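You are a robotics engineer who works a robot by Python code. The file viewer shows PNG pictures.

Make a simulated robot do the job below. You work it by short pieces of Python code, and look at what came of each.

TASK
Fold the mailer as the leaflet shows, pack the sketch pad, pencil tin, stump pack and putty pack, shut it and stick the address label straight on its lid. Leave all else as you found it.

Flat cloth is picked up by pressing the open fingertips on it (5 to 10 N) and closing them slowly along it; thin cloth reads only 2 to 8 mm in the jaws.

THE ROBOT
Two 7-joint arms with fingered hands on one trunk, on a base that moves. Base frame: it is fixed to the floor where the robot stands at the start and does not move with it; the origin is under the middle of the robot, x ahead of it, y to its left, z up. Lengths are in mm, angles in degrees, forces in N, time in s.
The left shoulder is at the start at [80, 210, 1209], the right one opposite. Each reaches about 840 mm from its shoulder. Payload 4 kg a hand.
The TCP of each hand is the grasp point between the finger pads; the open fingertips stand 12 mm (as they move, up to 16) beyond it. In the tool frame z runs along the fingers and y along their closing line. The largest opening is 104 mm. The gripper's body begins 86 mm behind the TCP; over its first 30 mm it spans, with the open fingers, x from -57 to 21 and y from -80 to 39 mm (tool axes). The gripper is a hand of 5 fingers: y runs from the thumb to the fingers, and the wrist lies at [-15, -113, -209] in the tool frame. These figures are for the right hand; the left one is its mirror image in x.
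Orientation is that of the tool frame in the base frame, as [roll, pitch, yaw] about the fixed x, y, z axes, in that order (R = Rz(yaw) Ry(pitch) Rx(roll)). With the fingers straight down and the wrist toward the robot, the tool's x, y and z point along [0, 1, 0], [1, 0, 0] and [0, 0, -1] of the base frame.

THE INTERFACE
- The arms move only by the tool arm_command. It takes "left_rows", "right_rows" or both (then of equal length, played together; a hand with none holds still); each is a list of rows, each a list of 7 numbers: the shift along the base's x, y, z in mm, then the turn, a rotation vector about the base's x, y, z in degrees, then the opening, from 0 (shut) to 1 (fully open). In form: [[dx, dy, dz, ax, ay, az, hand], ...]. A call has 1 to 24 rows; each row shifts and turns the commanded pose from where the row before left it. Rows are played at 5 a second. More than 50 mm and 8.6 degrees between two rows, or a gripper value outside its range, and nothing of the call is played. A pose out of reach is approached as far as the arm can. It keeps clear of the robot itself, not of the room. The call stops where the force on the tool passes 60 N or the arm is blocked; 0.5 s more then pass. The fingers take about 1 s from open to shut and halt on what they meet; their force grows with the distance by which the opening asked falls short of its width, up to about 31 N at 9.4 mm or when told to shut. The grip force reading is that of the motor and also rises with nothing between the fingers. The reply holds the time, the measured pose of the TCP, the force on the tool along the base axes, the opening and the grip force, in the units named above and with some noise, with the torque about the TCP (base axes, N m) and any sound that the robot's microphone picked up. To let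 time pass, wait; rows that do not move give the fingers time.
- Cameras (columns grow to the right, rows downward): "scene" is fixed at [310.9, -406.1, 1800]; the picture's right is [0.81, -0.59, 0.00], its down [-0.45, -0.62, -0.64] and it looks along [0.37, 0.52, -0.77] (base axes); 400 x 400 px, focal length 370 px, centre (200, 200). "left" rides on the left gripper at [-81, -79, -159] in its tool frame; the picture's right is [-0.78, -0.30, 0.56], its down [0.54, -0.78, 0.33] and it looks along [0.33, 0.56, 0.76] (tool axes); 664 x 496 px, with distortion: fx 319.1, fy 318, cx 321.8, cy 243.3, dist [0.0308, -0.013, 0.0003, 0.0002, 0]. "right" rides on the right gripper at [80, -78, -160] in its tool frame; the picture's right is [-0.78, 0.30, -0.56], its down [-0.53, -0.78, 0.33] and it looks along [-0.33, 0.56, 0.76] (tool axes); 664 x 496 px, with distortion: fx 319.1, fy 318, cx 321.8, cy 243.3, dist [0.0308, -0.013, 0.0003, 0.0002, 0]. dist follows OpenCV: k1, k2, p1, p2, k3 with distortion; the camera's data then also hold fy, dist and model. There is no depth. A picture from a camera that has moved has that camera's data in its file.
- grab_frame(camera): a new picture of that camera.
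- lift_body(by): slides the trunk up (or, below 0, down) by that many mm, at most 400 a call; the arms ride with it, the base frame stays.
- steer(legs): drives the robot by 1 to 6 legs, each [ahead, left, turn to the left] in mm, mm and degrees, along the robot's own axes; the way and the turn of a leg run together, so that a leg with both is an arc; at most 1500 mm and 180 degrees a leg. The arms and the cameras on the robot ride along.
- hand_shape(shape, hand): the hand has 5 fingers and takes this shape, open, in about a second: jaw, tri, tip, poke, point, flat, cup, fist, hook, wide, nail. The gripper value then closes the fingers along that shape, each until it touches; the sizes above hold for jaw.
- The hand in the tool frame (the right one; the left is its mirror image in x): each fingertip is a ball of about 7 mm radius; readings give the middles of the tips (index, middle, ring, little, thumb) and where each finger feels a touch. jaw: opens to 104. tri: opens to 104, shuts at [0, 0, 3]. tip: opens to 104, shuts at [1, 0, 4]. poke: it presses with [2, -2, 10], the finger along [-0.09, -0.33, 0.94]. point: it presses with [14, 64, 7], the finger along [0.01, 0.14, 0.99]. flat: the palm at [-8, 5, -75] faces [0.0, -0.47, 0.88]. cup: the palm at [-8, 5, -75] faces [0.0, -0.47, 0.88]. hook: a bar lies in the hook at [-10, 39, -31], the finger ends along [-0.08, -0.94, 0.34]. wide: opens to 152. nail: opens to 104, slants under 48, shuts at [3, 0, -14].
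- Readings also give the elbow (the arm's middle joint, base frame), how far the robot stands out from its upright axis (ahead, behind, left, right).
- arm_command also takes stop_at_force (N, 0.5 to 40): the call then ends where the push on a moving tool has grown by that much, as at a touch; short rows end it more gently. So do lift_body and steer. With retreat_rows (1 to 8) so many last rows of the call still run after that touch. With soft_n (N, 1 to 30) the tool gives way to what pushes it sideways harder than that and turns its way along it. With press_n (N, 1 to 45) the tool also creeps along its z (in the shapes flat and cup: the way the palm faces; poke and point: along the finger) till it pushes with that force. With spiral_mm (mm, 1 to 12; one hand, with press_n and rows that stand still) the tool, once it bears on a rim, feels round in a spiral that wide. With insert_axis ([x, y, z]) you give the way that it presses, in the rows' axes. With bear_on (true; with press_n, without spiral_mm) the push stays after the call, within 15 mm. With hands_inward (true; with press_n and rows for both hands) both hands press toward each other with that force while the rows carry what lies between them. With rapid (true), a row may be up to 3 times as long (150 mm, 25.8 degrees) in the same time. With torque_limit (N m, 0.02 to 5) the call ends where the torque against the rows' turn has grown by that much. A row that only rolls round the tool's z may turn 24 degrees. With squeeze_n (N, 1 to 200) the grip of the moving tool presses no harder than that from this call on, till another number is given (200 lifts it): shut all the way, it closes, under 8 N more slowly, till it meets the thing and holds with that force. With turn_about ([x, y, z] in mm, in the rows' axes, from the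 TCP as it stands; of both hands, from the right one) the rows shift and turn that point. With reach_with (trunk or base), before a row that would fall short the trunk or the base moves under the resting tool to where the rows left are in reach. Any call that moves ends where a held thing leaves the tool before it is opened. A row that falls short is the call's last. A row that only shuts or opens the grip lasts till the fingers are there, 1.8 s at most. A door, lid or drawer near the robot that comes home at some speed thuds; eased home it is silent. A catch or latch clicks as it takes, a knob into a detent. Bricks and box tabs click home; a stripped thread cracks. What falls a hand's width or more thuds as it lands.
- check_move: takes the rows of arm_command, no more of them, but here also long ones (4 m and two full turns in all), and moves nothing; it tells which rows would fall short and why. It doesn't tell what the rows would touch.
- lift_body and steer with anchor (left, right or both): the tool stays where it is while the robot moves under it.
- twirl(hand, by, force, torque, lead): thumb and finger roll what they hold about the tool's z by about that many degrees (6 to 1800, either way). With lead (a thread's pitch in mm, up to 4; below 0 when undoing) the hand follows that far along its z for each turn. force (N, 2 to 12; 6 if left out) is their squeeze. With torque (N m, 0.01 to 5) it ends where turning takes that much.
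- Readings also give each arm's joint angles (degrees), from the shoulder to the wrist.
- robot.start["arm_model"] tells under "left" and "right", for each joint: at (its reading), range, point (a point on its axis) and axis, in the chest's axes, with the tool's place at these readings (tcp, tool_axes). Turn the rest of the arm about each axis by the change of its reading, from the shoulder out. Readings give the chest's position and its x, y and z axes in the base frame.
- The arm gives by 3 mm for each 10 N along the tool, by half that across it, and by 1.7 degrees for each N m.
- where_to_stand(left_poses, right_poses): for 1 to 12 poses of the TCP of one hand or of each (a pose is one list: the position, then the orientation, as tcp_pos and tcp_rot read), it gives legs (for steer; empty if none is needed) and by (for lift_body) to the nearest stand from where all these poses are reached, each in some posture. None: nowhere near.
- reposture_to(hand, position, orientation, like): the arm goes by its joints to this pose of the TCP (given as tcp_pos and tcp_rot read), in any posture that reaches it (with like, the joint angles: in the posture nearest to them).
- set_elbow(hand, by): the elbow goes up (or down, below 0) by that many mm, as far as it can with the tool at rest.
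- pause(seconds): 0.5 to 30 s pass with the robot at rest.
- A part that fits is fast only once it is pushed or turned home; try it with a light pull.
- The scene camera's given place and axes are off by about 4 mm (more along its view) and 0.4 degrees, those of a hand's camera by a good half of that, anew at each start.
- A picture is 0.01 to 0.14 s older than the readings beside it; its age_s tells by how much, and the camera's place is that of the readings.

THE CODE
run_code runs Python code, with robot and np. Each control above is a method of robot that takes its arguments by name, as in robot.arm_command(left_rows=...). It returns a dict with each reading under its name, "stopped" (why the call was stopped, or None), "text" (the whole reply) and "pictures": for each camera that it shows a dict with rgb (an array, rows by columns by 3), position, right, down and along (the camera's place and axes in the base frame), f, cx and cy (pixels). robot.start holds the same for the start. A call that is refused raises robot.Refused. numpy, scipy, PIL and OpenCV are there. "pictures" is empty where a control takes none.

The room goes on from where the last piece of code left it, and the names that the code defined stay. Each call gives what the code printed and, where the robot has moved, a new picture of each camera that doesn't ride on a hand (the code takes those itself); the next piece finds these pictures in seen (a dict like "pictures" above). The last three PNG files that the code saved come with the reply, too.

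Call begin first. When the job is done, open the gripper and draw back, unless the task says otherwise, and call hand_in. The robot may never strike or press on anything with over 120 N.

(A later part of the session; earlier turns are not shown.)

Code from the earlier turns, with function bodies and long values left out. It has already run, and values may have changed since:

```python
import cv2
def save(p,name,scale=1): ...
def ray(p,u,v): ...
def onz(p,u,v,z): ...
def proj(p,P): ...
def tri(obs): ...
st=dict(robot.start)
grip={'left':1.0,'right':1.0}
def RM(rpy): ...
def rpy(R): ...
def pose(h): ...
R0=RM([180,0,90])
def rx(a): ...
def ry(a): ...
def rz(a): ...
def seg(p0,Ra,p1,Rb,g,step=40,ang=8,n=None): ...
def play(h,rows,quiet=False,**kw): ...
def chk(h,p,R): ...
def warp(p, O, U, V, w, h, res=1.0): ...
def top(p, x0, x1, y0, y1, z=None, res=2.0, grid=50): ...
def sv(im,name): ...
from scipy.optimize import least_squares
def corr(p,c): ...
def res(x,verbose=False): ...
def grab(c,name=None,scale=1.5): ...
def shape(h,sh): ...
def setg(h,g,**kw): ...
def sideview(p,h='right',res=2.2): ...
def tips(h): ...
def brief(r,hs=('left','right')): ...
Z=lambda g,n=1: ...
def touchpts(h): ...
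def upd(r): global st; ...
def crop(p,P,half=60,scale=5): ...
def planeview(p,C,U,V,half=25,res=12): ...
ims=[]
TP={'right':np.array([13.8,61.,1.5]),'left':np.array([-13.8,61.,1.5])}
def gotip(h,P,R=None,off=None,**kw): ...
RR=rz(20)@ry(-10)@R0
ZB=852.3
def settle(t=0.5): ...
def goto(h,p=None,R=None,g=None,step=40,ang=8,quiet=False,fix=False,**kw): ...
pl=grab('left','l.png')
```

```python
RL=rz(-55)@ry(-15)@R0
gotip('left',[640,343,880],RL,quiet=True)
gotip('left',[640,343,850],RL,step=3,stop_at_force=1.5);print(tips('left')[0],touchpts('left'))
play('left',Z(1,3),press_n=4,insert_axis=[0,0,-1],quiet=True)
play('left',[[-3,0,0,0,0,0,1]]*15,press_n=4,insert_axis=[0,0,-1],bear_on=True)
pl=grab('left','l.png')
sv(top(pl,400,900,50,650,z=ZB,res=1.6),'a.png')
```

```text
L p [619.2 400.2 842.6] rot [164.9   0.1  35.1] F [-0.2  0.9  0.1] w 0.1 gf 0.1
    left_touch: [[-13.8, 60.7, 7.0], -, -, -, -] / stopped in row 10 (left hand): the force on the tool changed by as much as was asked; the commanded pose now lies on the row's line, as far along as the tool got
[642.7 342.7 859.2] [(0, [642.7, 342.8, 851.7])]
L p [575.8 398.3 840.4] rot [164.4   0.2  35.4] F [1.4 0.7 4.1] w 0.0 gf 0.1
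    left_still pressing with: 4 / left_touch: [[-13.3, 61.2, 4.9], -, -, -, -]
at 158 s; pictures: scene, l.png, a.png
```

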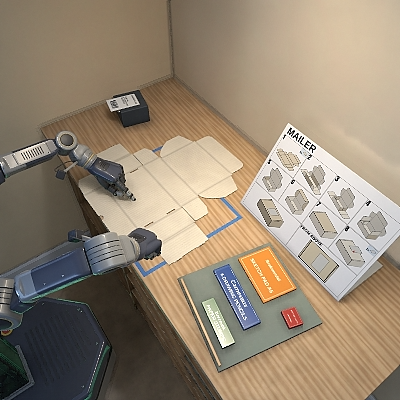

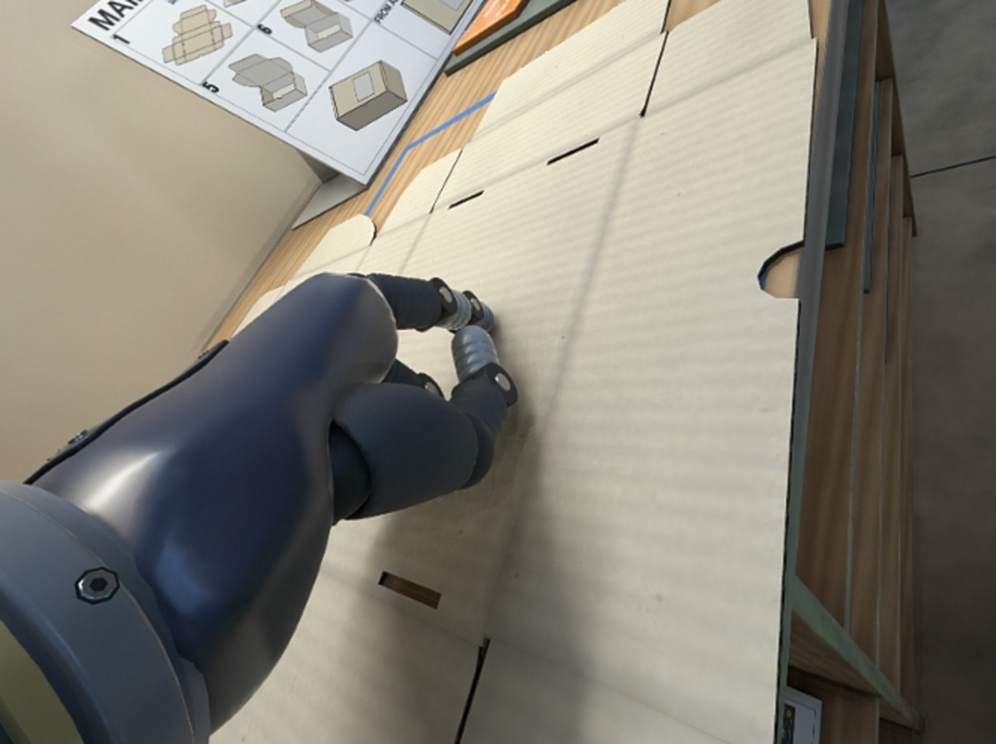

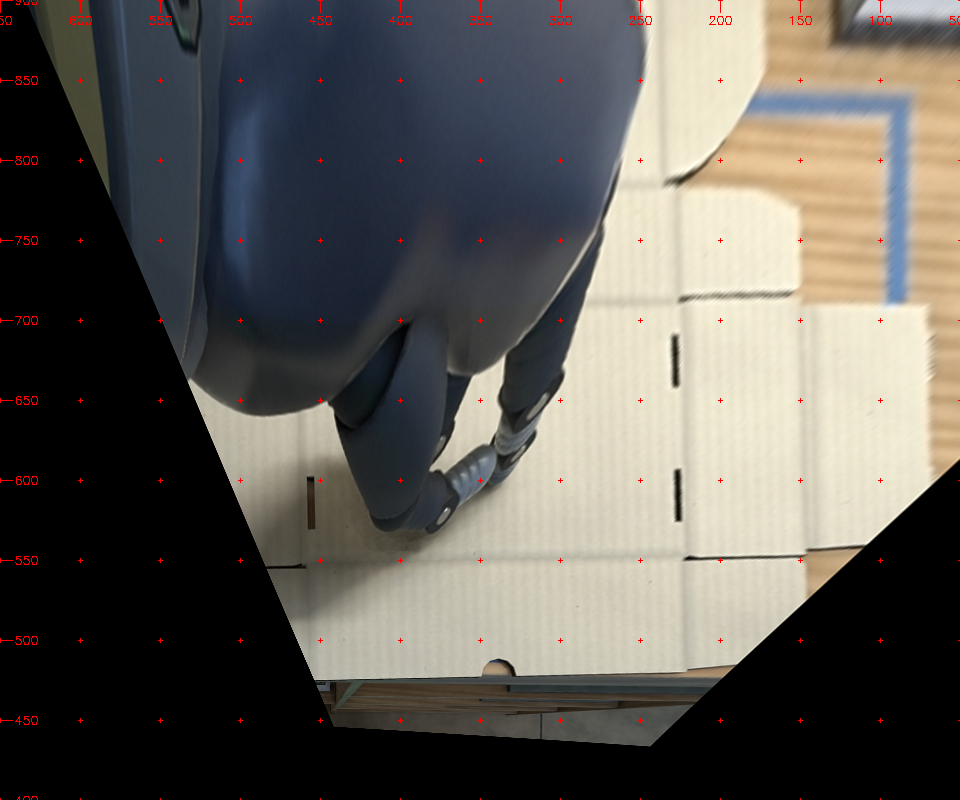

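```python
def goto2(pl_,Rl,pr_,Rr,gl=None,gr=None,step=40,ang=8,quiet=False,**kw):
    settle()
    a=seg(*pose('left'),pl_,Rl,1,step,ang);b=seg(*pose('right'),pr_,Rr,1,step,ang);n=max(len(a),len(b))
    gl=grip['left'] if gl is None else gl; gr=grip['right'] if gr is None else gr
    a=seg(*pose('left'),pl_,Rl,gl,n=n);b=seg(*pose('right'),pr_,Rr,gr,n=n)
    return play2(a,b,quiet,**kw)
def play2(a,b,quiet=False,**kw):
    for i in range(0,len(a),24):
        r=upd(robot.arm_command(left_rows=a[i:i+24],right_rows=b[i:i+24],**kw))
        if r['stopped']:break
    grip['left']=a[-1][6];grip['right']=b[-1][6]
    if not quiet or r['stopped']:brief(r)
    return r
def tip2(PL,Rl,PR,Rr,**kw):
    return goto2(np.array(PL)-Rl@TP['left'],Rl,np.array(PR)-Rr@TP['right'],Rr,**kw)
TP={'right':np.array([13.6,61.5,0.5]),'left':np.array([-13.6,61.5,0.5])}
goto('left',pose('left')[0]+[0,0,40],quiet=True)
RL=rz(-20)@ry(-10)@R0;RR=rz(20)@ry(-10)@R0
tip2([720,578,900],RL,[730,108,900],RR)
pl=grab('left');pr=grab('right')
sv(np.hstack([top(pl,450,850,330,700,z=ZB,res=1.8),top(pr,450,850,0,370,z=ZB,res=1.8)]),'a.png')
print(tips('left')[0],tips('right')[0])
```

```text
L p [668.9 610.5 888.8] rot [169.8  -0.3  69.7] F [-0.1 -0.8 -0.8] w 0.1 gf 0.0
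R p [676.9  73.9 888.1] rot [170.1   0.1 110.4] F [ 0.1  0.3 -0.5] w 0.0 gf 0.0
[722.6 576.1 900. ] [729.8 108.1 898.6]
at 163 s; pictures: scene, a.png
```

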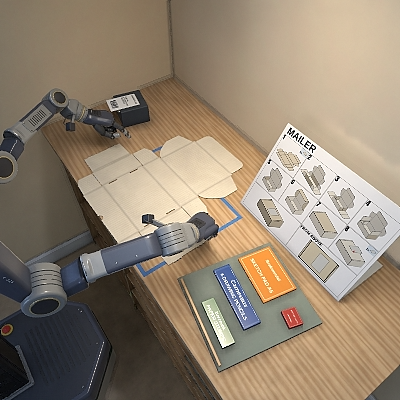

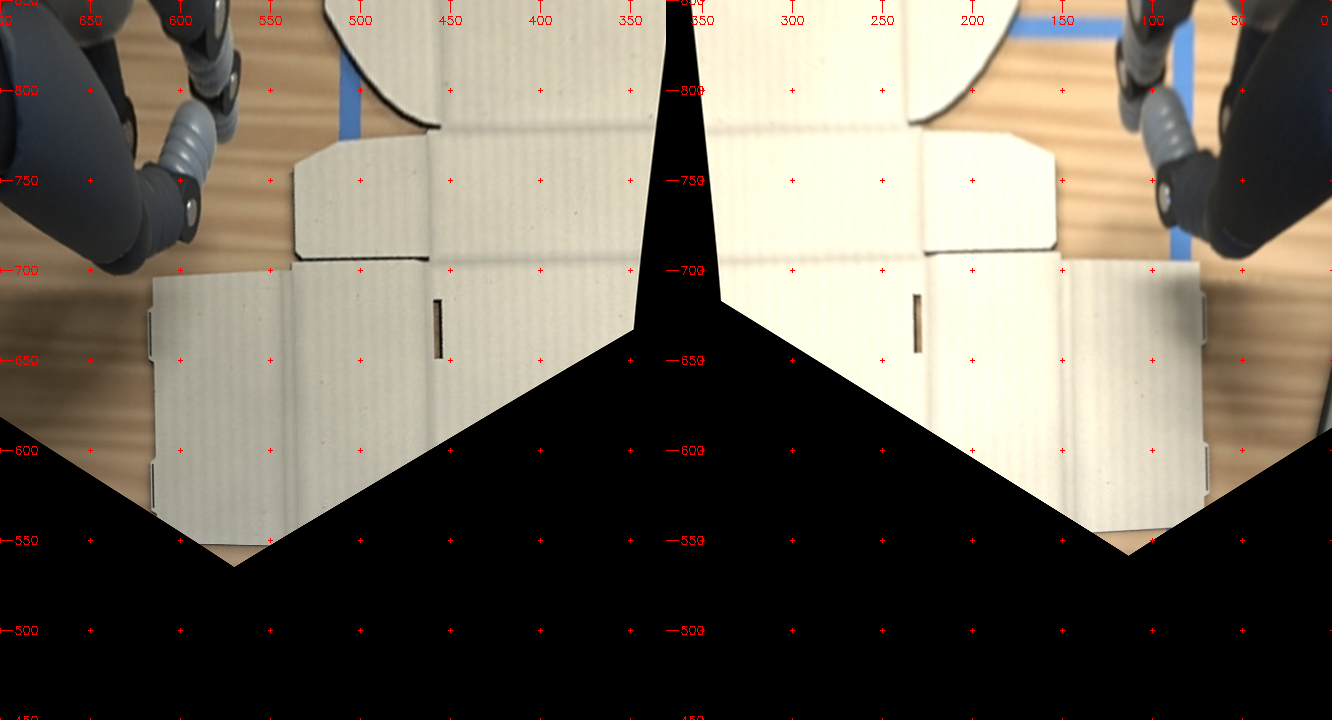

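```python
tip2([712,578,864],RL,[719,108,864],RR,quiet=True)
for h in ('left','right'):
    play(h,[[0,0,-2,0,0,0,1]]*6,stop_at_force=1.2,quiet=True);print(tips(h)[0],touchpts(h))
settle();a=tips('left')[0];b=tips('right')[0];print(a,b)
n=12
play2([[(677-a[0])/n,0,0,0,0,0,1]]*n,[[(677-b[0])/n,0,0,0,0,0,1]]*n,stop_at_force=6)
print(tips('left')[0],tips('right')[0],touchpts('left'),touchpts('right'))
play2([[3,0,0,0,0,0,1],[0,0,25,0,0,0,1],[0,0,25,0,0,0,1]],[[3,0,0,0,0,0,1],[0,0,25,0,0,0,1],[0,0,25,0,0,0,1]],quiet=True);settle()
pl=grab('left');pr=grab('right')
sv(np.hstack([top(pl,420,820,330,700,z=ZB,res=1.8),top(pr,420,820,0,370,z=ZB,res=1.8)]),'a.png')
```

```text
L p [657.7 610.7 844.6] rot [170.    0.2  70.2] F [ 0.2 -0.9  1.1] w 0.1 gf 0.1
    left_touch: [[-13.8, 62.5, 6.1], -, -, -, -] / stopped in row 6 (left hand): the force on the tool changed by as much as was asked; the commanded pose now lies on the row's line, as far along as the tool got
[711.7 576.8 855.7] [(0, [711.9, 576.5, 849.5])]
R p [665.8  75.8 843.2] rot [169.6  -0.2 109.8] F [1.1 0.4 1.3] w 0.0 gf 0.1
    left_touch: [[-14.2, 60.5, 6.3], -, -, -, -] / right_touch: [[14.0, 62.3, 5.6], -, -, -, -] / stopped in row 6 (right hand): the force on the tool changed by as much as was asked; the commanded pose now lies on the row's line, as far along as the tool got
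[719.2 110.3 854.6] [(0, [719.7, 110.1, 849.0])]
[710.4 577.5 856. ] [719.4 110.3 854.1]
L p [623.5 609.6 844.2] rot [169.8   0.4  70.2] F [ 0.9 -0.3  1.5] w 95.9 gf 0.0
R p [624.   76.2 845.3] rot [169.7  -0.2 109.8] F [ 1.3 -0.6  0.4] w 0.0 gf 0.0
    left_touch: [[-14.5, 60.0, 4.5], -, -, -, -] / right_touch: [[14.8, 61.0, 4.6], -, -, -, -]
[677.  576.1 855.7] [677.5 110.7 856.6] [(0, [674.9, 575.7, 850.5])] [(0, [676.2, 110.7, 851.7])]
at 174 s; pictures: scene, a.png
```

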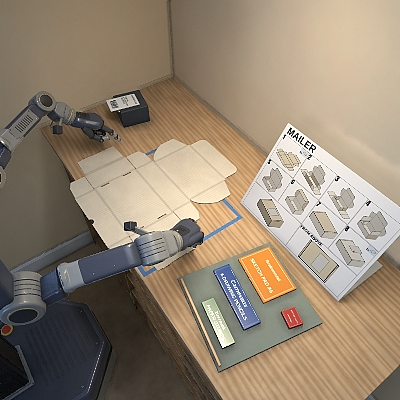

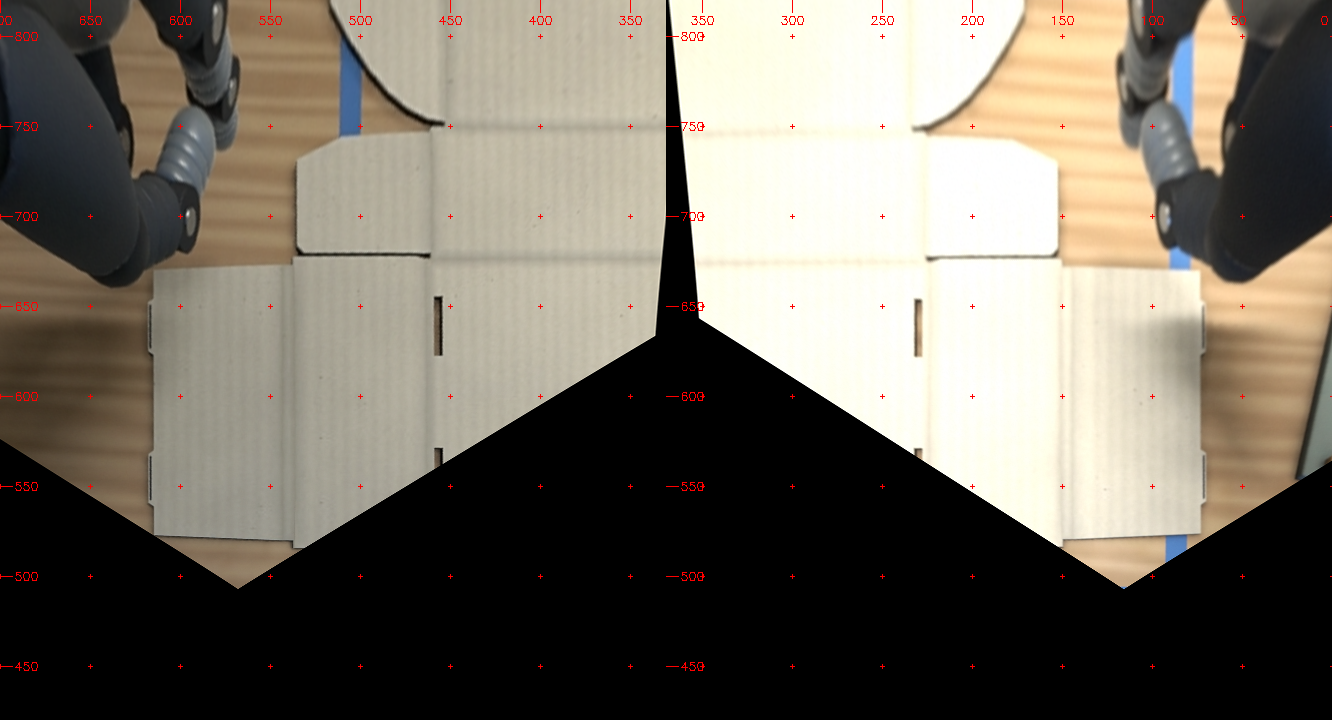

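```python
goto2([620,520,950],rz(-60)@R0,[520,90,960],rz(20)@ry(-20)@R0,quiet=True)
shape('left','jaw')
def hold(P,R,f=10,z=866.5):
    goto('left',[P[0],P[1],z+18],R,quiet=True)
    goto('left',[P[0],P[1],z],R,quiet=True,step=9)
    play('left',Z(grip['left'],8),press_n=f,bear_on=True)
hold([612,385],rx(-1.0)@rz(-90)@R0)
RR=rz(15)@ry(-35)@R0
chk('right',np.array([420,300,835])-RR@TP['right'],RR)
```

```text
L p [612.3 384.  862.6] rot [178.2  -0.4  -0.3] F [-2.1  3.1 11.5] w 93.0 gf 0.0
    left_mean force: [-1.68, 1.95, 8.23] / left_still pressing with: 10 / left_touch: [-, [9.4, 63.3, 11.9], -, -, [-3.1, -63.2, 8.2]] / right_mean force: [-0.32, -0.02, 0.09]
every row is in reach
right fingertips at the last pose, as now bent (base frame): [[421.0, 301.0, 837.0], [340.0, 255.0, 844.0], [339.0, 238.0, 846.0], [340.0, 226.0, 850.0], [380.0, 293.0, 841.0]]
at 183 s; pictures: scene
```

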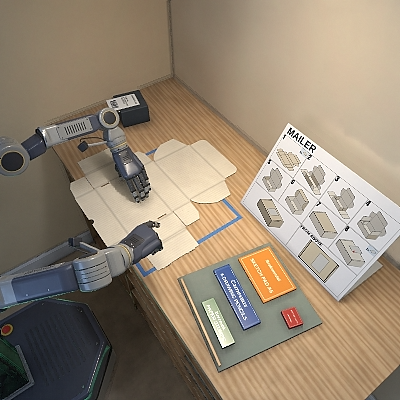

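```python
RR=rz(25)@ry(-35)@R0
gotip('right',[420,280,930],RR,quiet=True)
gotip('right',[420,290,836],RR,quiet=True)
gotip('right',[452,300,836],RR,step=8,stop_at_force=4)
def path(h,pts,R=None,off=None,g=None,step=6,**kw):
    settle()
    p0,Ra=pose(h)
    if off is None: off=TP[h]
    if g is None: g=grip[h]
    rows=[];cur=p0;Rc=Ra
    for i,P in enumerate(pts):
        Ri=Ra if R is None else (R[i] if isinstance(R,list) else R)
        q=np.array(P,float)-Ri@off
        rows+=seg(cur,Rc,q,Ri,g,step,6);cur=q;Rc=Ri
    return play(h,rows,**kw)
def fw(th,r=58,d=9.8,y=300,hx=517):
    t=np.radians(th);return [hx-r*np.cos(t)-d*np.sin(t),y,ZB+r*np.sin(t)-d*np.cos(t)]
for th in (15,30,45):
    path('right',[fw(th-7,r=62),fw(th,r=62)],quiet=True);settle(1.0);print(th,tips('right')[0],st['right_mean force'],touchpts('right'))
pl=grab('left','l.png');pr=grab('right','r.png')
```

```text
R p [409.6 264.8 802.2] rot [145.1   0.2 115. ] F [-3.8 -0.7 -0.5] w 96.0 gf 0.1
    left_still pressing with: 10 / left_touch: [-, [8.1, 62.4, 11.2], -, -, [-3.2, -62.4, 8.2]] / right_touch: [[11.3, 65.2, -14.5], -, -, -, -]
15 [456.5 301.7 857.1] [-3.43, -1.82, -2.96] [(0, [451.5, 296.1, 873.1])]
30 [458.  300.3 878.8] [-1.9, -0.34, -3.42] [(0, [458.3, 297.0, 892.3])]
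45 [466.6 301.1 888.8] [-3.19, -1.14, -2.64] [(0, [469.6, 299.1, 898.7])]
at 202 s; pictures: scene, l.png, r.png
```

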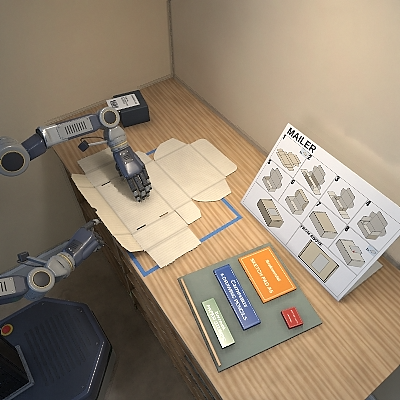

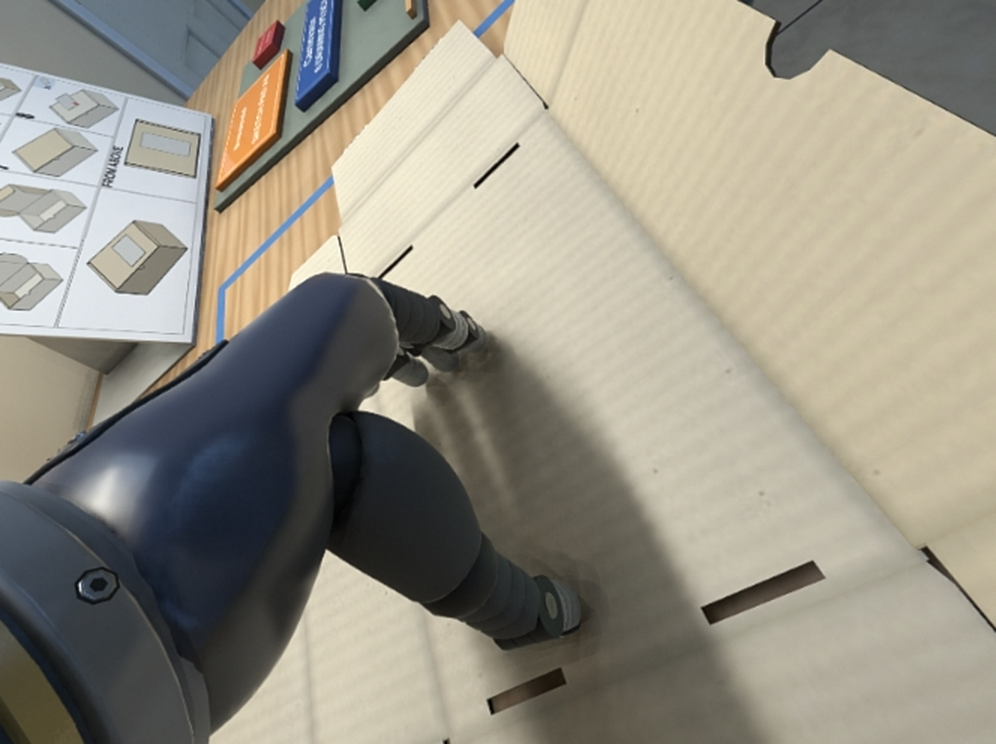

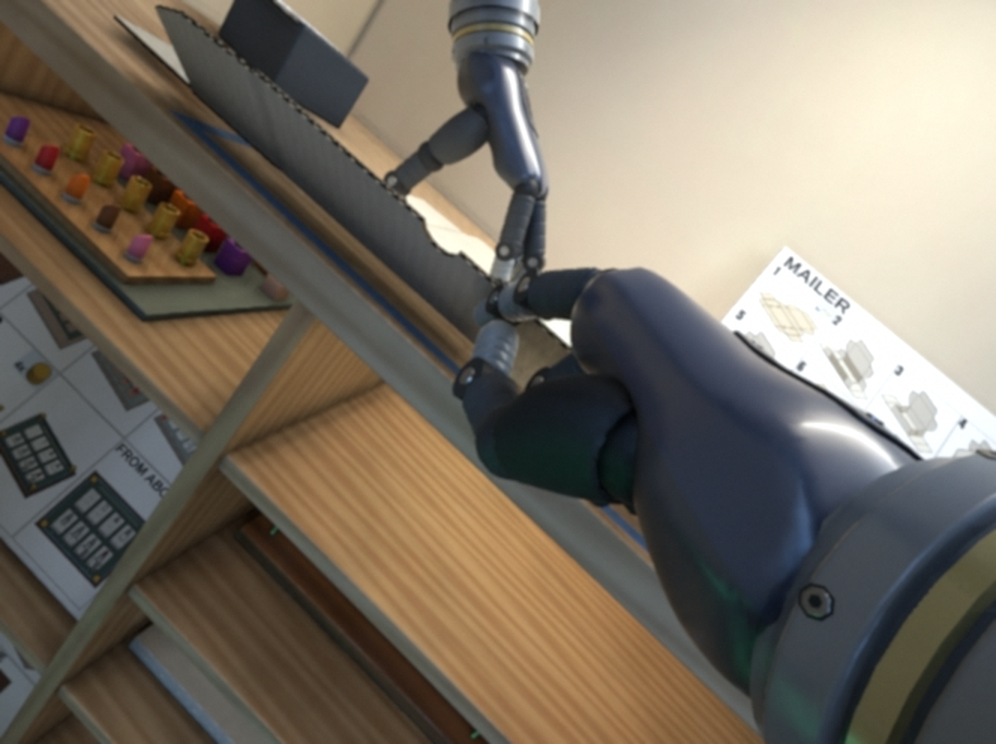

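```python
def Tm(R=np.eye(3),p=(0,0,0)):
    T=np.eye(4);T[:3,:3]=R;T[:3,3]=p;return T
B=dict(x=596.5,y=343.5,yaw=0.,F=45,K=0,lid=0,tuck=0,wL=0,wR=0,eFL=0,eFR=0,eKL=0,eKR=0,sL=0,sR=0,rL=0,rR=0,iL=0,iR=0,pitch=0,z=ZB)
def frames(B):
    # each panel frame: x away from hinge, y along hinge, z = inner side
    T0=Tm(rz(B['yaw'])@ry(B.get('pitch',0)),[B['x'],B['y'],B.get('z',ZB)]);Fr={'base':T0}
    def ch(T,p,az,a): return T@Tm(rz(az)@ry(-a),p)
    Fr['F']=ch(T0,[-79.5,0,0],180,B['F']);Fr['K']=ch(T0,[79.5,0,0],0,B['K'])
    Fr['eFL']=ch(Fr['F'],[0,-118,0],-90,B['eFL']);Fr['eFR']=ch(Fr['F'],[0,118,0],90,B['eFR'])
    Fr['eKL']=ch(Fr['K'],[0,117,0],90,B['eKL']);Fr['eKR']=ch(Fr['K'],[0,-117,0],-90,B['eKR'])
    Fr['lid']=ch(Fr['K'],[73.5,0,0],0,B['lid']);Fr['tuck']=ch(Fr['lid'],[153.5,0,0],0,B['tuck'])
    Fr['wL']=ch(Fr['lid'],[0,110,0],90,B['wL']);Fr['wR']=ch(Fr['lid'],[0,-110,0],-90,B['wR'])
    for s_,sg in(('L',1),('R',-1)):
        Fr['s'+s_]=ch(T0,[0,119*sg,0],90*sg,B['s'+s_]);Fr['r'+s_]=ch(Fr['s'+s_],[75,0,0],0,B['r'+s_]);Fr['i'+s_]=ch(Fr['r'+s_],[6.5,0,0],0,B['i'+s_])
    return Fr
ear=np.array([(0,2),(72,2),(75,5),(75,53),(53,66),(0,70)],float)
wing=np.array([(0,0),(12,2),(25,10),(39,25),(53,45),(64,66),(64,124),(0,146)],float)
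rect=lambda a,w:np.array([(0,-w),(a,-w),(a,w),(0,w)],float)
POLY={'base':np.array([(-79.5,-119),(79.5,-119),(79.5,119),(-79.5,119)]),
 'F':np.array([(0,-118),(72.5,-118),(72.5,-10),(65,-8),(62,0),(65,8),(72.5,10),(72.5,118),(0,118)]),'K':rect(73.5,117),
 'eFL':ear,'eFR':ear*[1,-1],'eKL':ear*[1,-1],'eKR':ear,'lid':rect(153.5,110),
 'tuck':np.array([(0,-105.5),(50,-105.5),(63,-100),(68,-87),(68,87),(63,100),(50,105.5),(0,105.5)]),'wL':wing*[1,-1],'wR':wing,
 'sL':rect(75,80),'sR':rect(75,80),'rL':rect(6.5,76),'rR':rect(6.5,76)}
POLY['iL']=POLY['iR']=np.array([(0,-76),(72,-73),(72,-58),(75,-57),(75,-27),(72,-26),(72,26),(75,27),(75,57),(72,58),(72,73),(0,76)])
def W(T,q):
    q=np.atleast_2d(np.array(q,float))
    if q.shape[1]==2:q=np.c_[q,np.zeros(len(q))]
    return q@T[:3,:3].T+T[:3,3]
def pt(name,a,b,c=0,Bx=None): return W(frames(Bx or B)[name],[a,b,c])[0]
def overlay(p,Bx=None,scale=2,only=None,pts=()):
    Bx=Bx or B
    im=cv2.resize(np.ascontiguousarray(p['rgb']),None,fx=scale,fy=scale,interpolation=cv2.INTER_CUBIC)
    Fr=frames(Bx)
    polys=[(k,POLY[k]) for k in POLY if only is None or k in only]+[('base',np.array([(a*25.5,b*112),(a*57.5,b*112),(a*57.5,b*116.5),(a*25.5,b*116.5)])) for a in(1,-1) for b in(1,-1)]
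    for k,Q in polys:
        Q=W(Fr[k],Q)
        for a,b in zip(Q,np.roll(Q,-1,0)):
            n=max(2,int(np.linalg.norm(a-b)/4));q=proj(p,np.linspace(a,b,n))*scale
            for u,v in q:
                if -50<u<5000 and -50<v<5000: cv2.circle(im,(int(u),int(v)),1,(255,0,0) if k[0] in 'bFKl' else (0,160,255) if k[0] in 'sri' else (0,200,0),-1)
    for P in pts:
        u,v=proj(p,P)[0]*scale;cv2.drawMarker(im,(int(u),int(v)),(255,0,255),cv2.MARKER_CROSS,12,1)
    return im
def fit(obs,keys,Bx=None,apply=True):
    # obs: (pic,scale,panel,(a,b[,c]),(u,v))
    Bx=dict(Bx or B)
    def f(x):
        b=dict(Bx);b.update(zip(keys,x));Fr=frames(b)
        return np.concatenate([proj(p,W(Fr[k],q))[0]-np.array(uv)/sc for p,sc,k,q,uv in obs]+[0.002*(x-x0)])
    x0=np.array([Bx[k] for k in keys],float);so=least_squares(f,x0)
    print({k:round(float(v),1) for k,v in zip(keys,so.x)},'err',np.linalg.norm(so.fun[:2*len(obs)].reshape(-1,2),axis=1))
    if apply:B.update({k:float(v) for k,v in zip(keys,so.x)})
SL={'LF':(-41.5,114.2),'LB':(41.5,114.2),'RF':(-41.5,-114.2),'RB':(41.5,-114.2)}
fit([(pl,1.5,'base',SL['LF'],(762,591)),(pl,1.5,'base',SL['LB'],(527,691)),(pl,1.5,'base',SL['RF'],(497,165)),(pl,1.5,'F',(72.5,-10),(828,49)),(pl,1.5,'F',(72.5,10),(776,20))],['x','y','yaw','F'])
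sv(overlay(pl),'a.png');sv(overlay(pr),'b.png')
```

```text
{'x': 599.8, 'y': 341.8, 'yaw': 0.9, 'F': 41.8} err [2.5 3.8 4.3 2.7 3.9]
at 202 s; pictures: a.png, b.png
```

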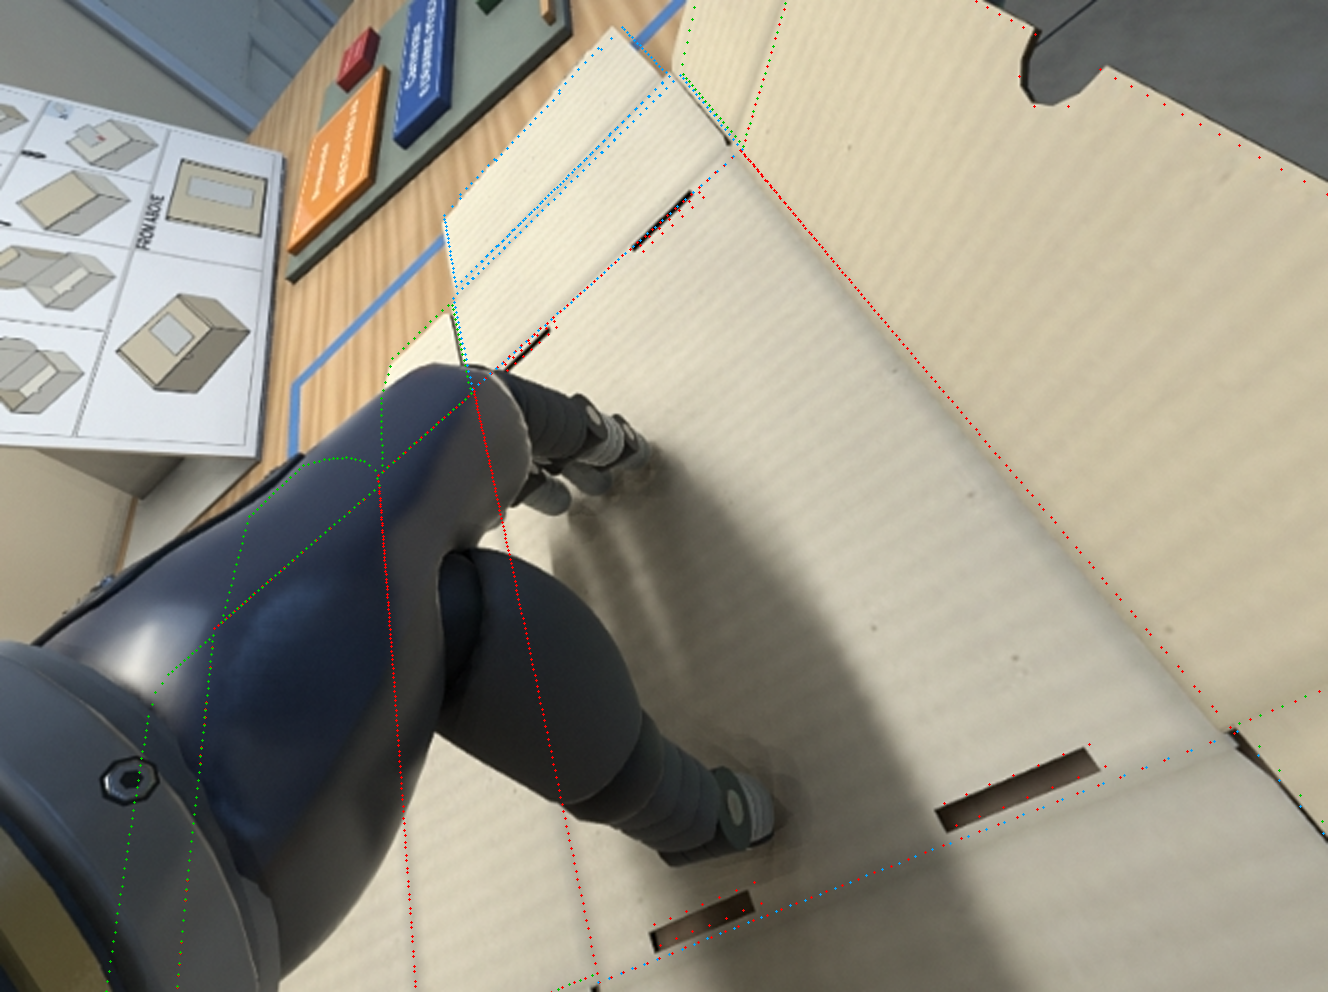

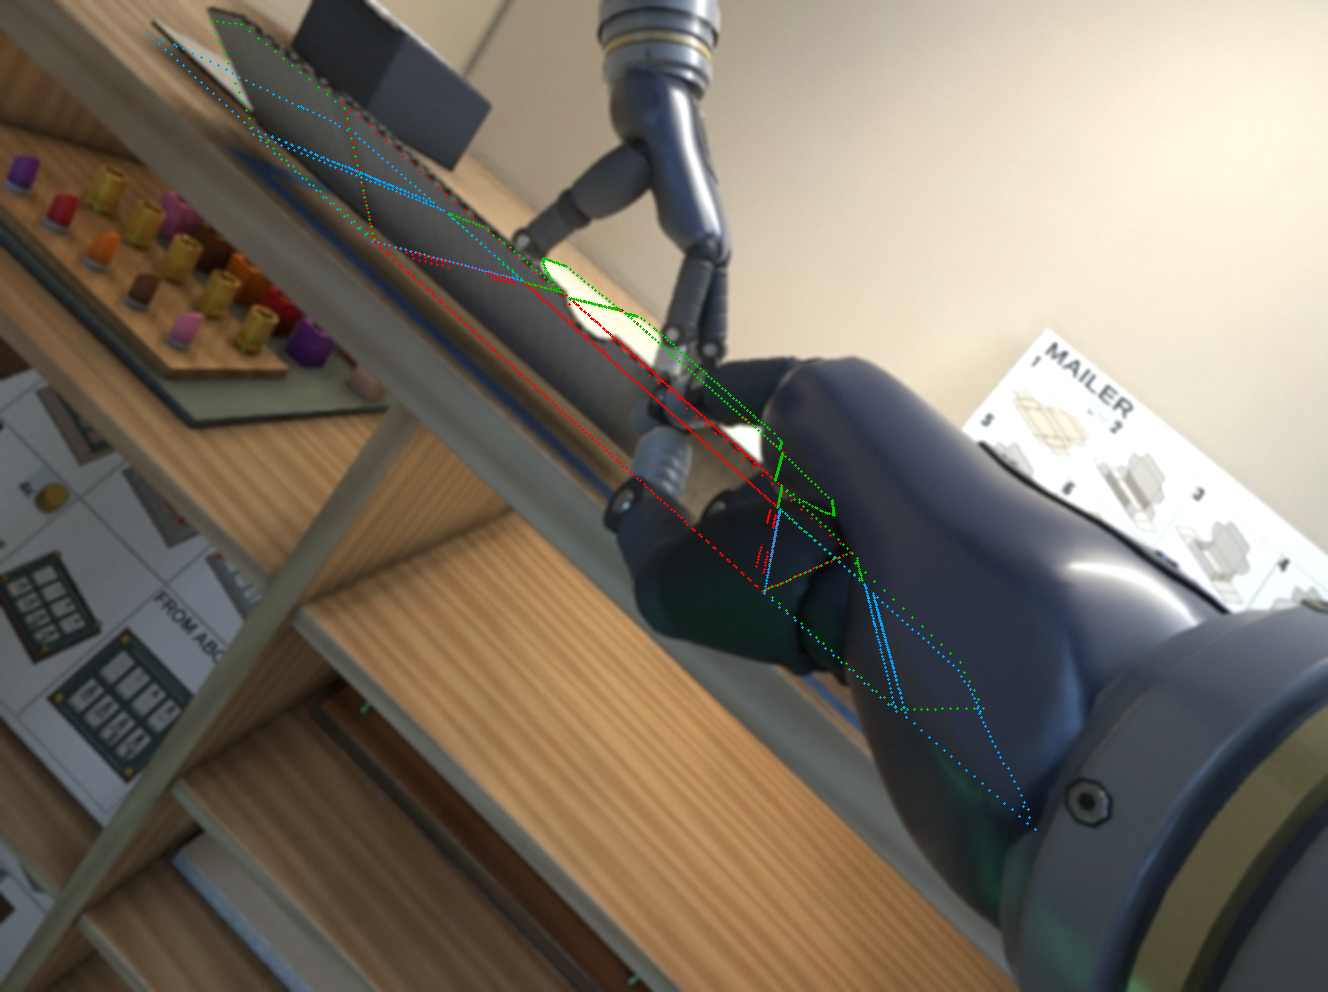

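```python
play('left',Z(1,8),press_n=24,bear_on=True)
for th in (60,75,90):
    path('right',[fw(th-7,r=58,hx=519),fw(th,r=58,hx=519)],quiet=True);settle(1.0);print(th,tips('right')[0],st['right_mean force'],touchpts('right'),st['left_mean force'])
pl=grab('left');pr=grab('right')
B['F']=90
sv(overlay(pl,scale=1.5),'a.png');sv(overlay(pr,scale=1.5),'b.png')
```

```text
L p [614.7 383.6 861.6] rot [178.8  -0.9  -0.1] F [-1.8  1.8 23.9] w 90.7 gf 0.0
    left_mean force: [-0.4, 1.21, 21.39] / left_still pressing with: 24 / left_touch: [-, [8.3, 60.5, 11.1], -, -, [-5.4, -62.7, 8.1]] / right_mean force: [-1.46, 0.0, -4.0] / right_touch: [[9.9, 70.3, -3.7], -, -, -, -]
60 [480.2 303.4 899.5] [-2.93, -0.15, -2.76] [(0, [485.5, 302.2, 906.5])] [-2.07, 3.55, 24.12]
75 [494.3 299.6 909.4] [-4.0, 1.39, -2.29] [(0, [502.8, 300.8, 908.9])] [-1.08, 1.06, 23.53]
90 [510.  299.7 911.7] [-3.22, 0.75, 0.06] [(0, [519.0, 298.6, 910.7])] [-1.54, 0.83, 23.39]
at 215 s; pictures: scene, a.png, b.png
```

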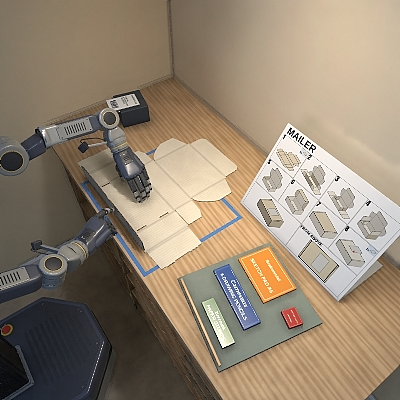

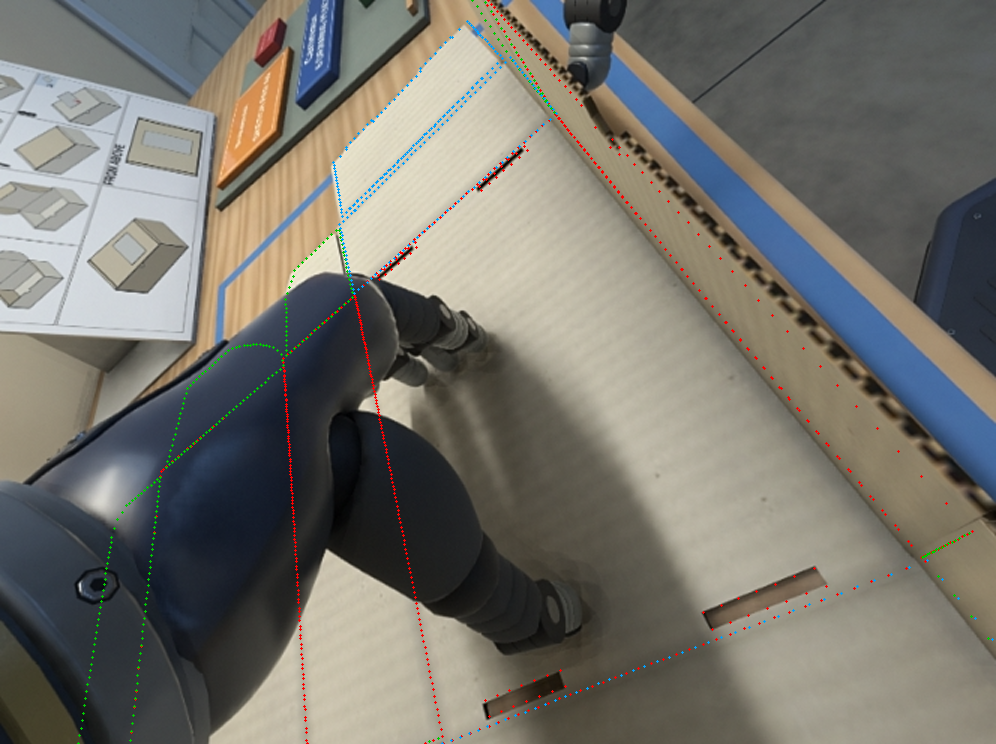

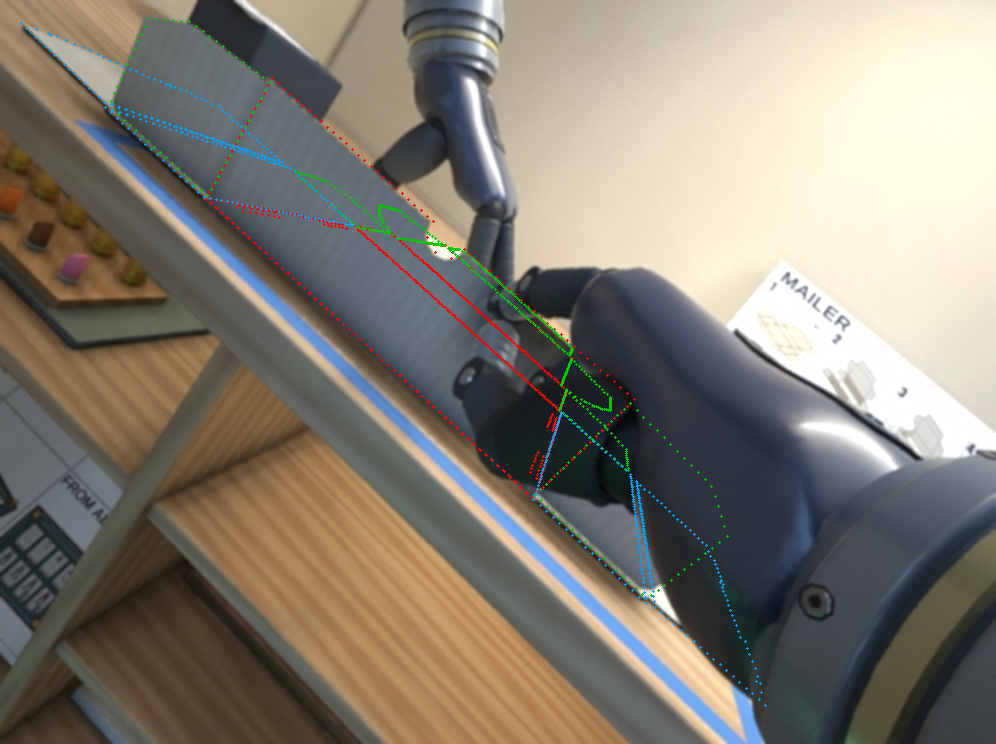

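```python
path('right',[fw(75,hx=519),fw(60,hx=519),fw(45,hx=519),fw(35,hx=519)],quiet=True);settle(1.0);print(tips('right')[0],st['right_mean force'],touchpts('right'))
pl=grab('left');pr=grab('right')
def angfan(p,key,angs,panel,scale=1.5,im=None):
    if im is None: im=cv2.resize(np.ascontiguousarray(p['rgb']),None,fx=scale,fy=scale,interpolation=cv2.INTER_CUBIC)
    for j,a in enumerate(angs):
        b=dict(B);b[key]=a;Q=W(frames(b)[panel],POLY[panel]);col=[(255,0,0),(0,200,0),(0,80,255),(255,0,255)][j%4]
        for a_,b_ in zip(Q,np.roll(Q,-1,0)):
            for u,v in proj(p,np.linspace(a_,b_,max(2,int(np.linalg.norm(a_-b_)/4))))*scale:
                if -50<u<5000 and -50<v<5000: cv2.circle(im,(int(u),int(v)),1,col,-1)
        cv2.putText(im,str(a),(10+50*j,20),0,0.6,col,2)
    return im
sv(angfan(pl,'F',[50,60,70,80],'F'),'a.png')
```

```text
[468.8 299.8 878.4] [0.01, 0.52, 0.07] None
at 222 s; pictures: scene, a.png
```

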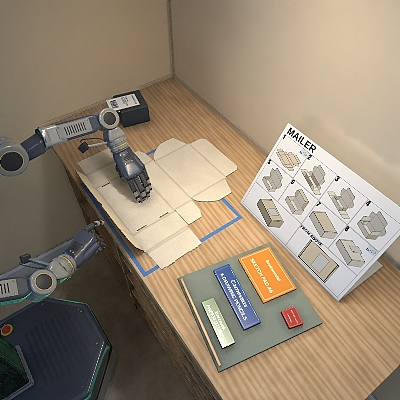

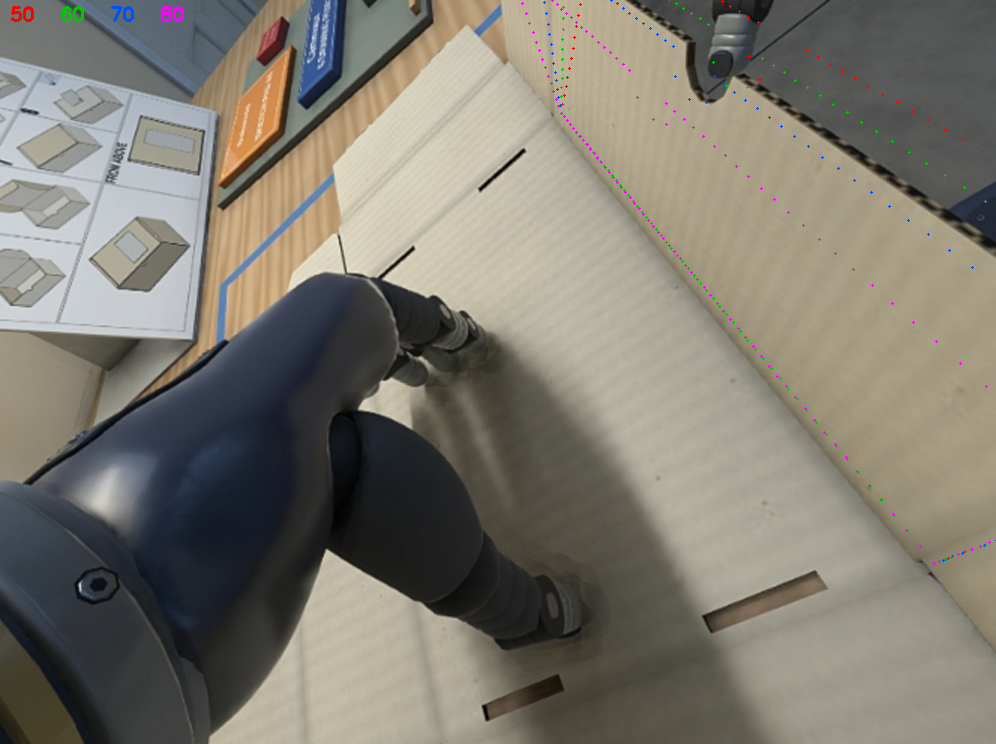

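```python
B['F']=67
path('right',[[430,280,890],[430,230,980]],step=30,quiet=True)
goto('left',pose('left')[0]+[0,0,100],quiet=True)
shape('left','point')
RL=rz(-20)@ry(-10)@R0;RR=rz(20)@ry(-10)@R0
tip2([690,578,1000],RL,[600,108,1000],RR,quiet=True)
tip2([690,578,900],RL,[696,108,900],RR,quiet=True);settle()
pl=grab('left');pr=grab('right')
sv(np.hstack([top(pl,450,850,330,700,z=ZB,res=1.8),top(pr,450,850,0,370,z=ZB,res=1.8)]),'a.png')
print(tips('left')[0],tips('right')[0])
```

```text
[691.5 579.  900.7] [696.7 106.9 900.7]
at 236 s; pictures: scene, a.png
```

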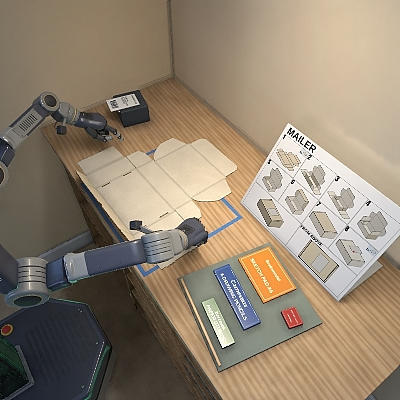

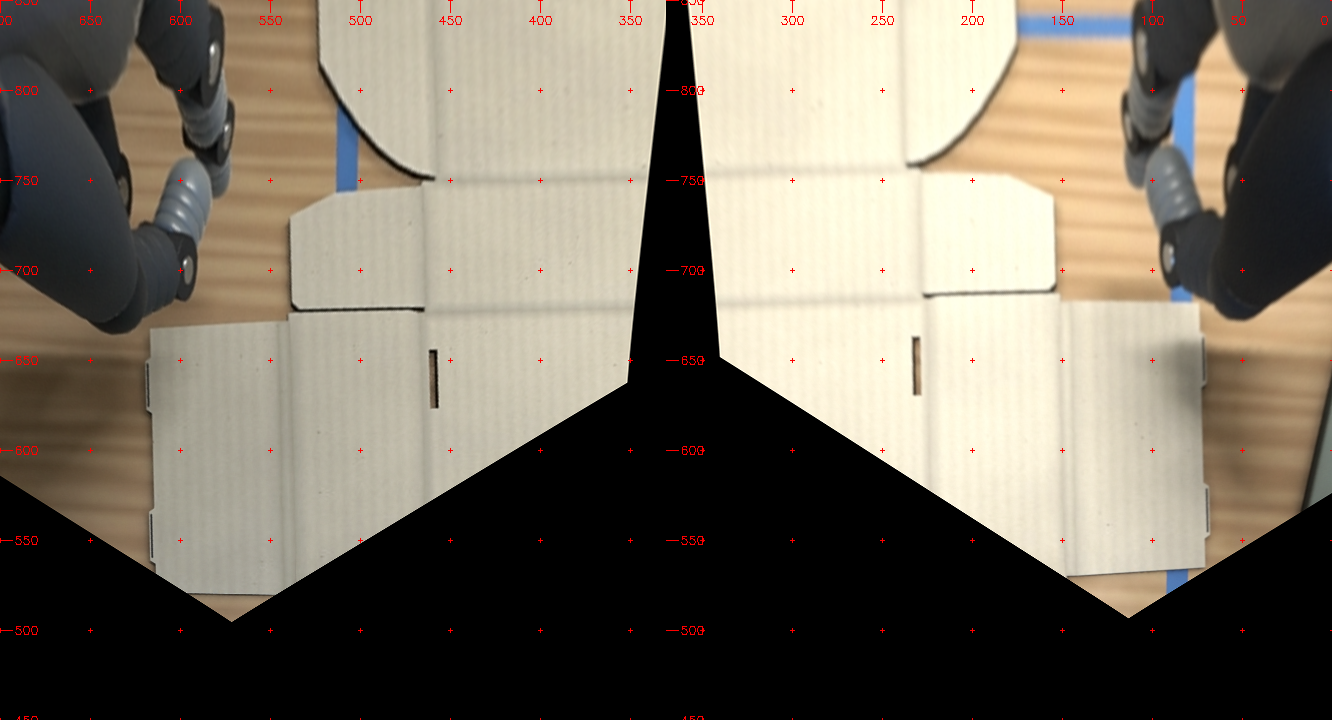

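```python
tip2([683,578,863],RL,[695,108,863],RR,quiet=True)
for h in ('left','right'):
    play(h,[[0,0,-2,0,0,0,1]]*7,stop_at_force=1.2,quiet=True);print(tips(h)[0],touchpts(h))
settle();a=tips('left')[0];b=tips('right')[0];print(a,b)
n=22
play2([[(607.5-a[0])/n,0,0,0,0,0,1]]*n,[[(607.5-b[0])/n,0,0,0,0,0,1]]*n,stop_at_force=6)
print(tips('left')[0],tips('right')[0],touchpts('left'),touchpts('right'))
play2([[3,0,0,0,0,0,1],[0,0,25,0,0,0,1],[0,0,25,0,0,0,1]],[[3,0,0,0,0,0,1],[0,0,25,0,0,0,1],[0,0,25,0,0,0,1]],quiet=True);settle()
pl=grab('left');pr=grab('right')
sv(np.hstack([top(pl,400,800,330,700,z=ZB,res=1.8),top(pr,400,800,0,370,z=ZB,res=1.8)]),'a.png')
```

```text
L p [629.5 611.1 845.2] rot [169.9   0.2  70. ] F [-0.7  0.5  1.6] w 0.0 gf 0.0
    left_touch: [[-13.2, 62.3, 5.4], -, -, -, -] / stopped in row 7 (left hand): the force on the tool changed by as much as was asked; the commanded pose now lies on the row's line, as far along as the tool got
[682.5 576.5 856.3] [(0, [683.5, 577.4, 850.9])]
R p [641.8  74.4 845.3] rot [170.    0.2 109.9] F [-0.4  0.4  1.5] w 0.0 gf 0.0
    left_touch: [[-13.8, 60.4, 4.2], -, -, -, -] / right_touch: [[14.1, 61.8, 5.7], -, -, -, -] / stopped in row 6 (right hand): the force on the tool changed by as much as was asked; the commanded pose now lies on the row's line, as far along as the tool got
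[696.  108.2 857. ] [(0, [695.2, 108.7, 850.4])]
[683.3 577.6 855.5] [695.8 108.3 857.1]
L p [553.5 612.1 846.6] rot [170.1   0.1  70. ] F [0.4 0.2 0.6] w 0.0 gf 0.1
R p [553.1  75.6 843.8] rot [169.9   0.2 109.7] F [ 0.3 -0.4  2.2] w 96.1 gf 0.1
    left_touch: [[-13.9, 60.5, 6.2], -, -, -, -] / right_touch: [[15.3, 60.6, 4.9], -, -, -, -]
[606.2 577.8 858. ] [607.4 109.2 855.6] [(0, [605.8, 578.3, 850.9])] [(0, [604.9, 110.4, 849.5])]
at 248 s; pictures: scene, a.png
```

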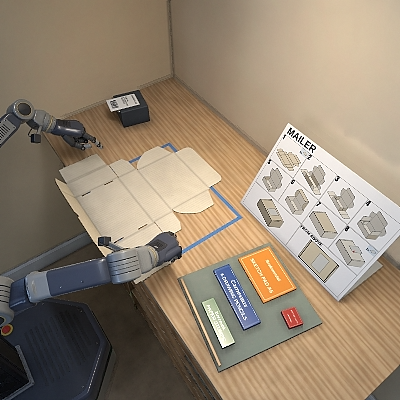

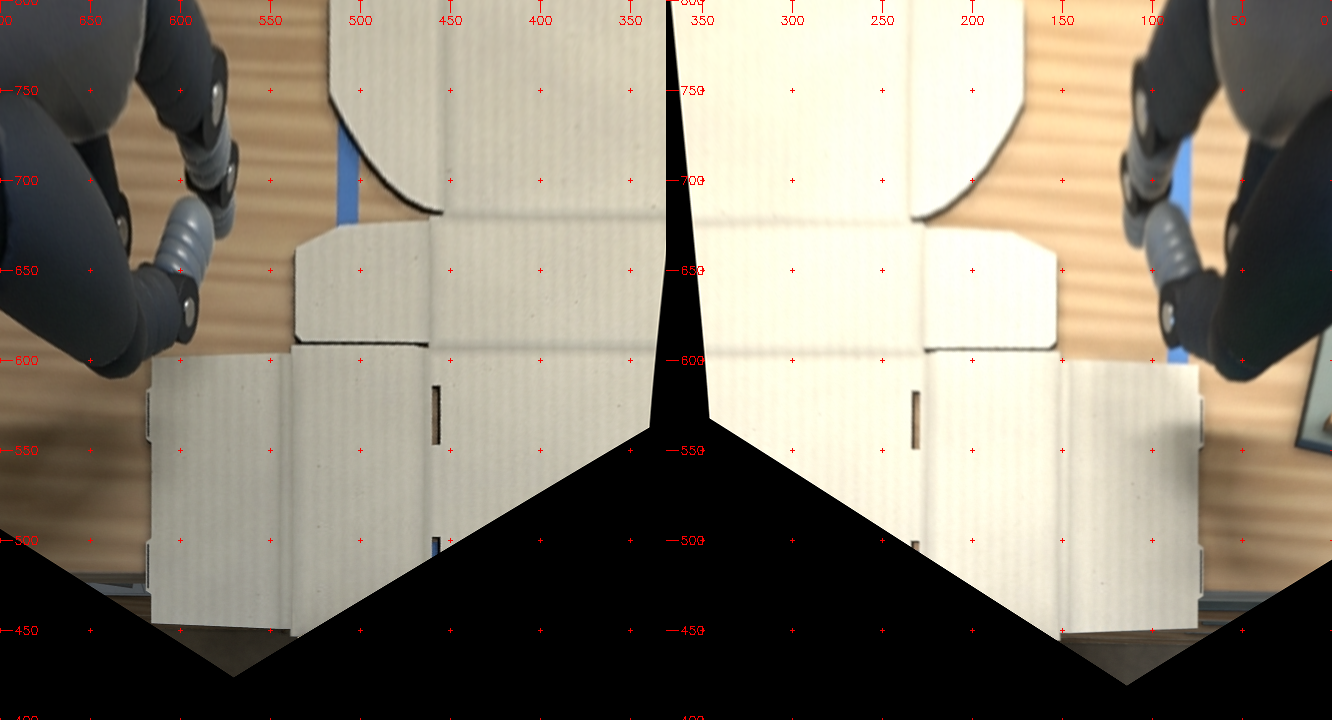

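```python
B.update(x=526,y=345,yaw=-0.4)
tip2([620,600,1020],RL,[600,80,1020],RR,quiet=True)
r_=upd(robot.lift_body(by=-90))
goto('left',[640,450,960],rz(-80)@R0,quiet=True)
shape('left','jaw')
RH=rx(-1.0)@rz(-94)@R0
chk('left',[645,355,863],RH)
RR=rz(35)@ry(-55)@R0
gotip('right',[450,130,960],rz(35)@ry(-30)@R0,quiet=True)
chk('right',np.array([420,290,830])-RR@TP['right'],RR)
```

```text
every row is in reach
left fingertips at the last pose, as now bent (base frame): [[635.0, 297.0, 860.0], [652.0, 298.0, 860.0], [669.0, 296.0, 863.0], [684.0, 301.0, 881.0], [648.0, 413.0, 859.0]]
every row is in reach
right fingertips at the last pose, as now bent (base frame): [[420.0, 291.0, 832.0], [361.0, 222.0, 809.0], [366.0, 206.0, 809.0], [370.0, 194.0, 811.0], [385.0, 271.0, 822.0]]
at 257 s; pictures: scene
```

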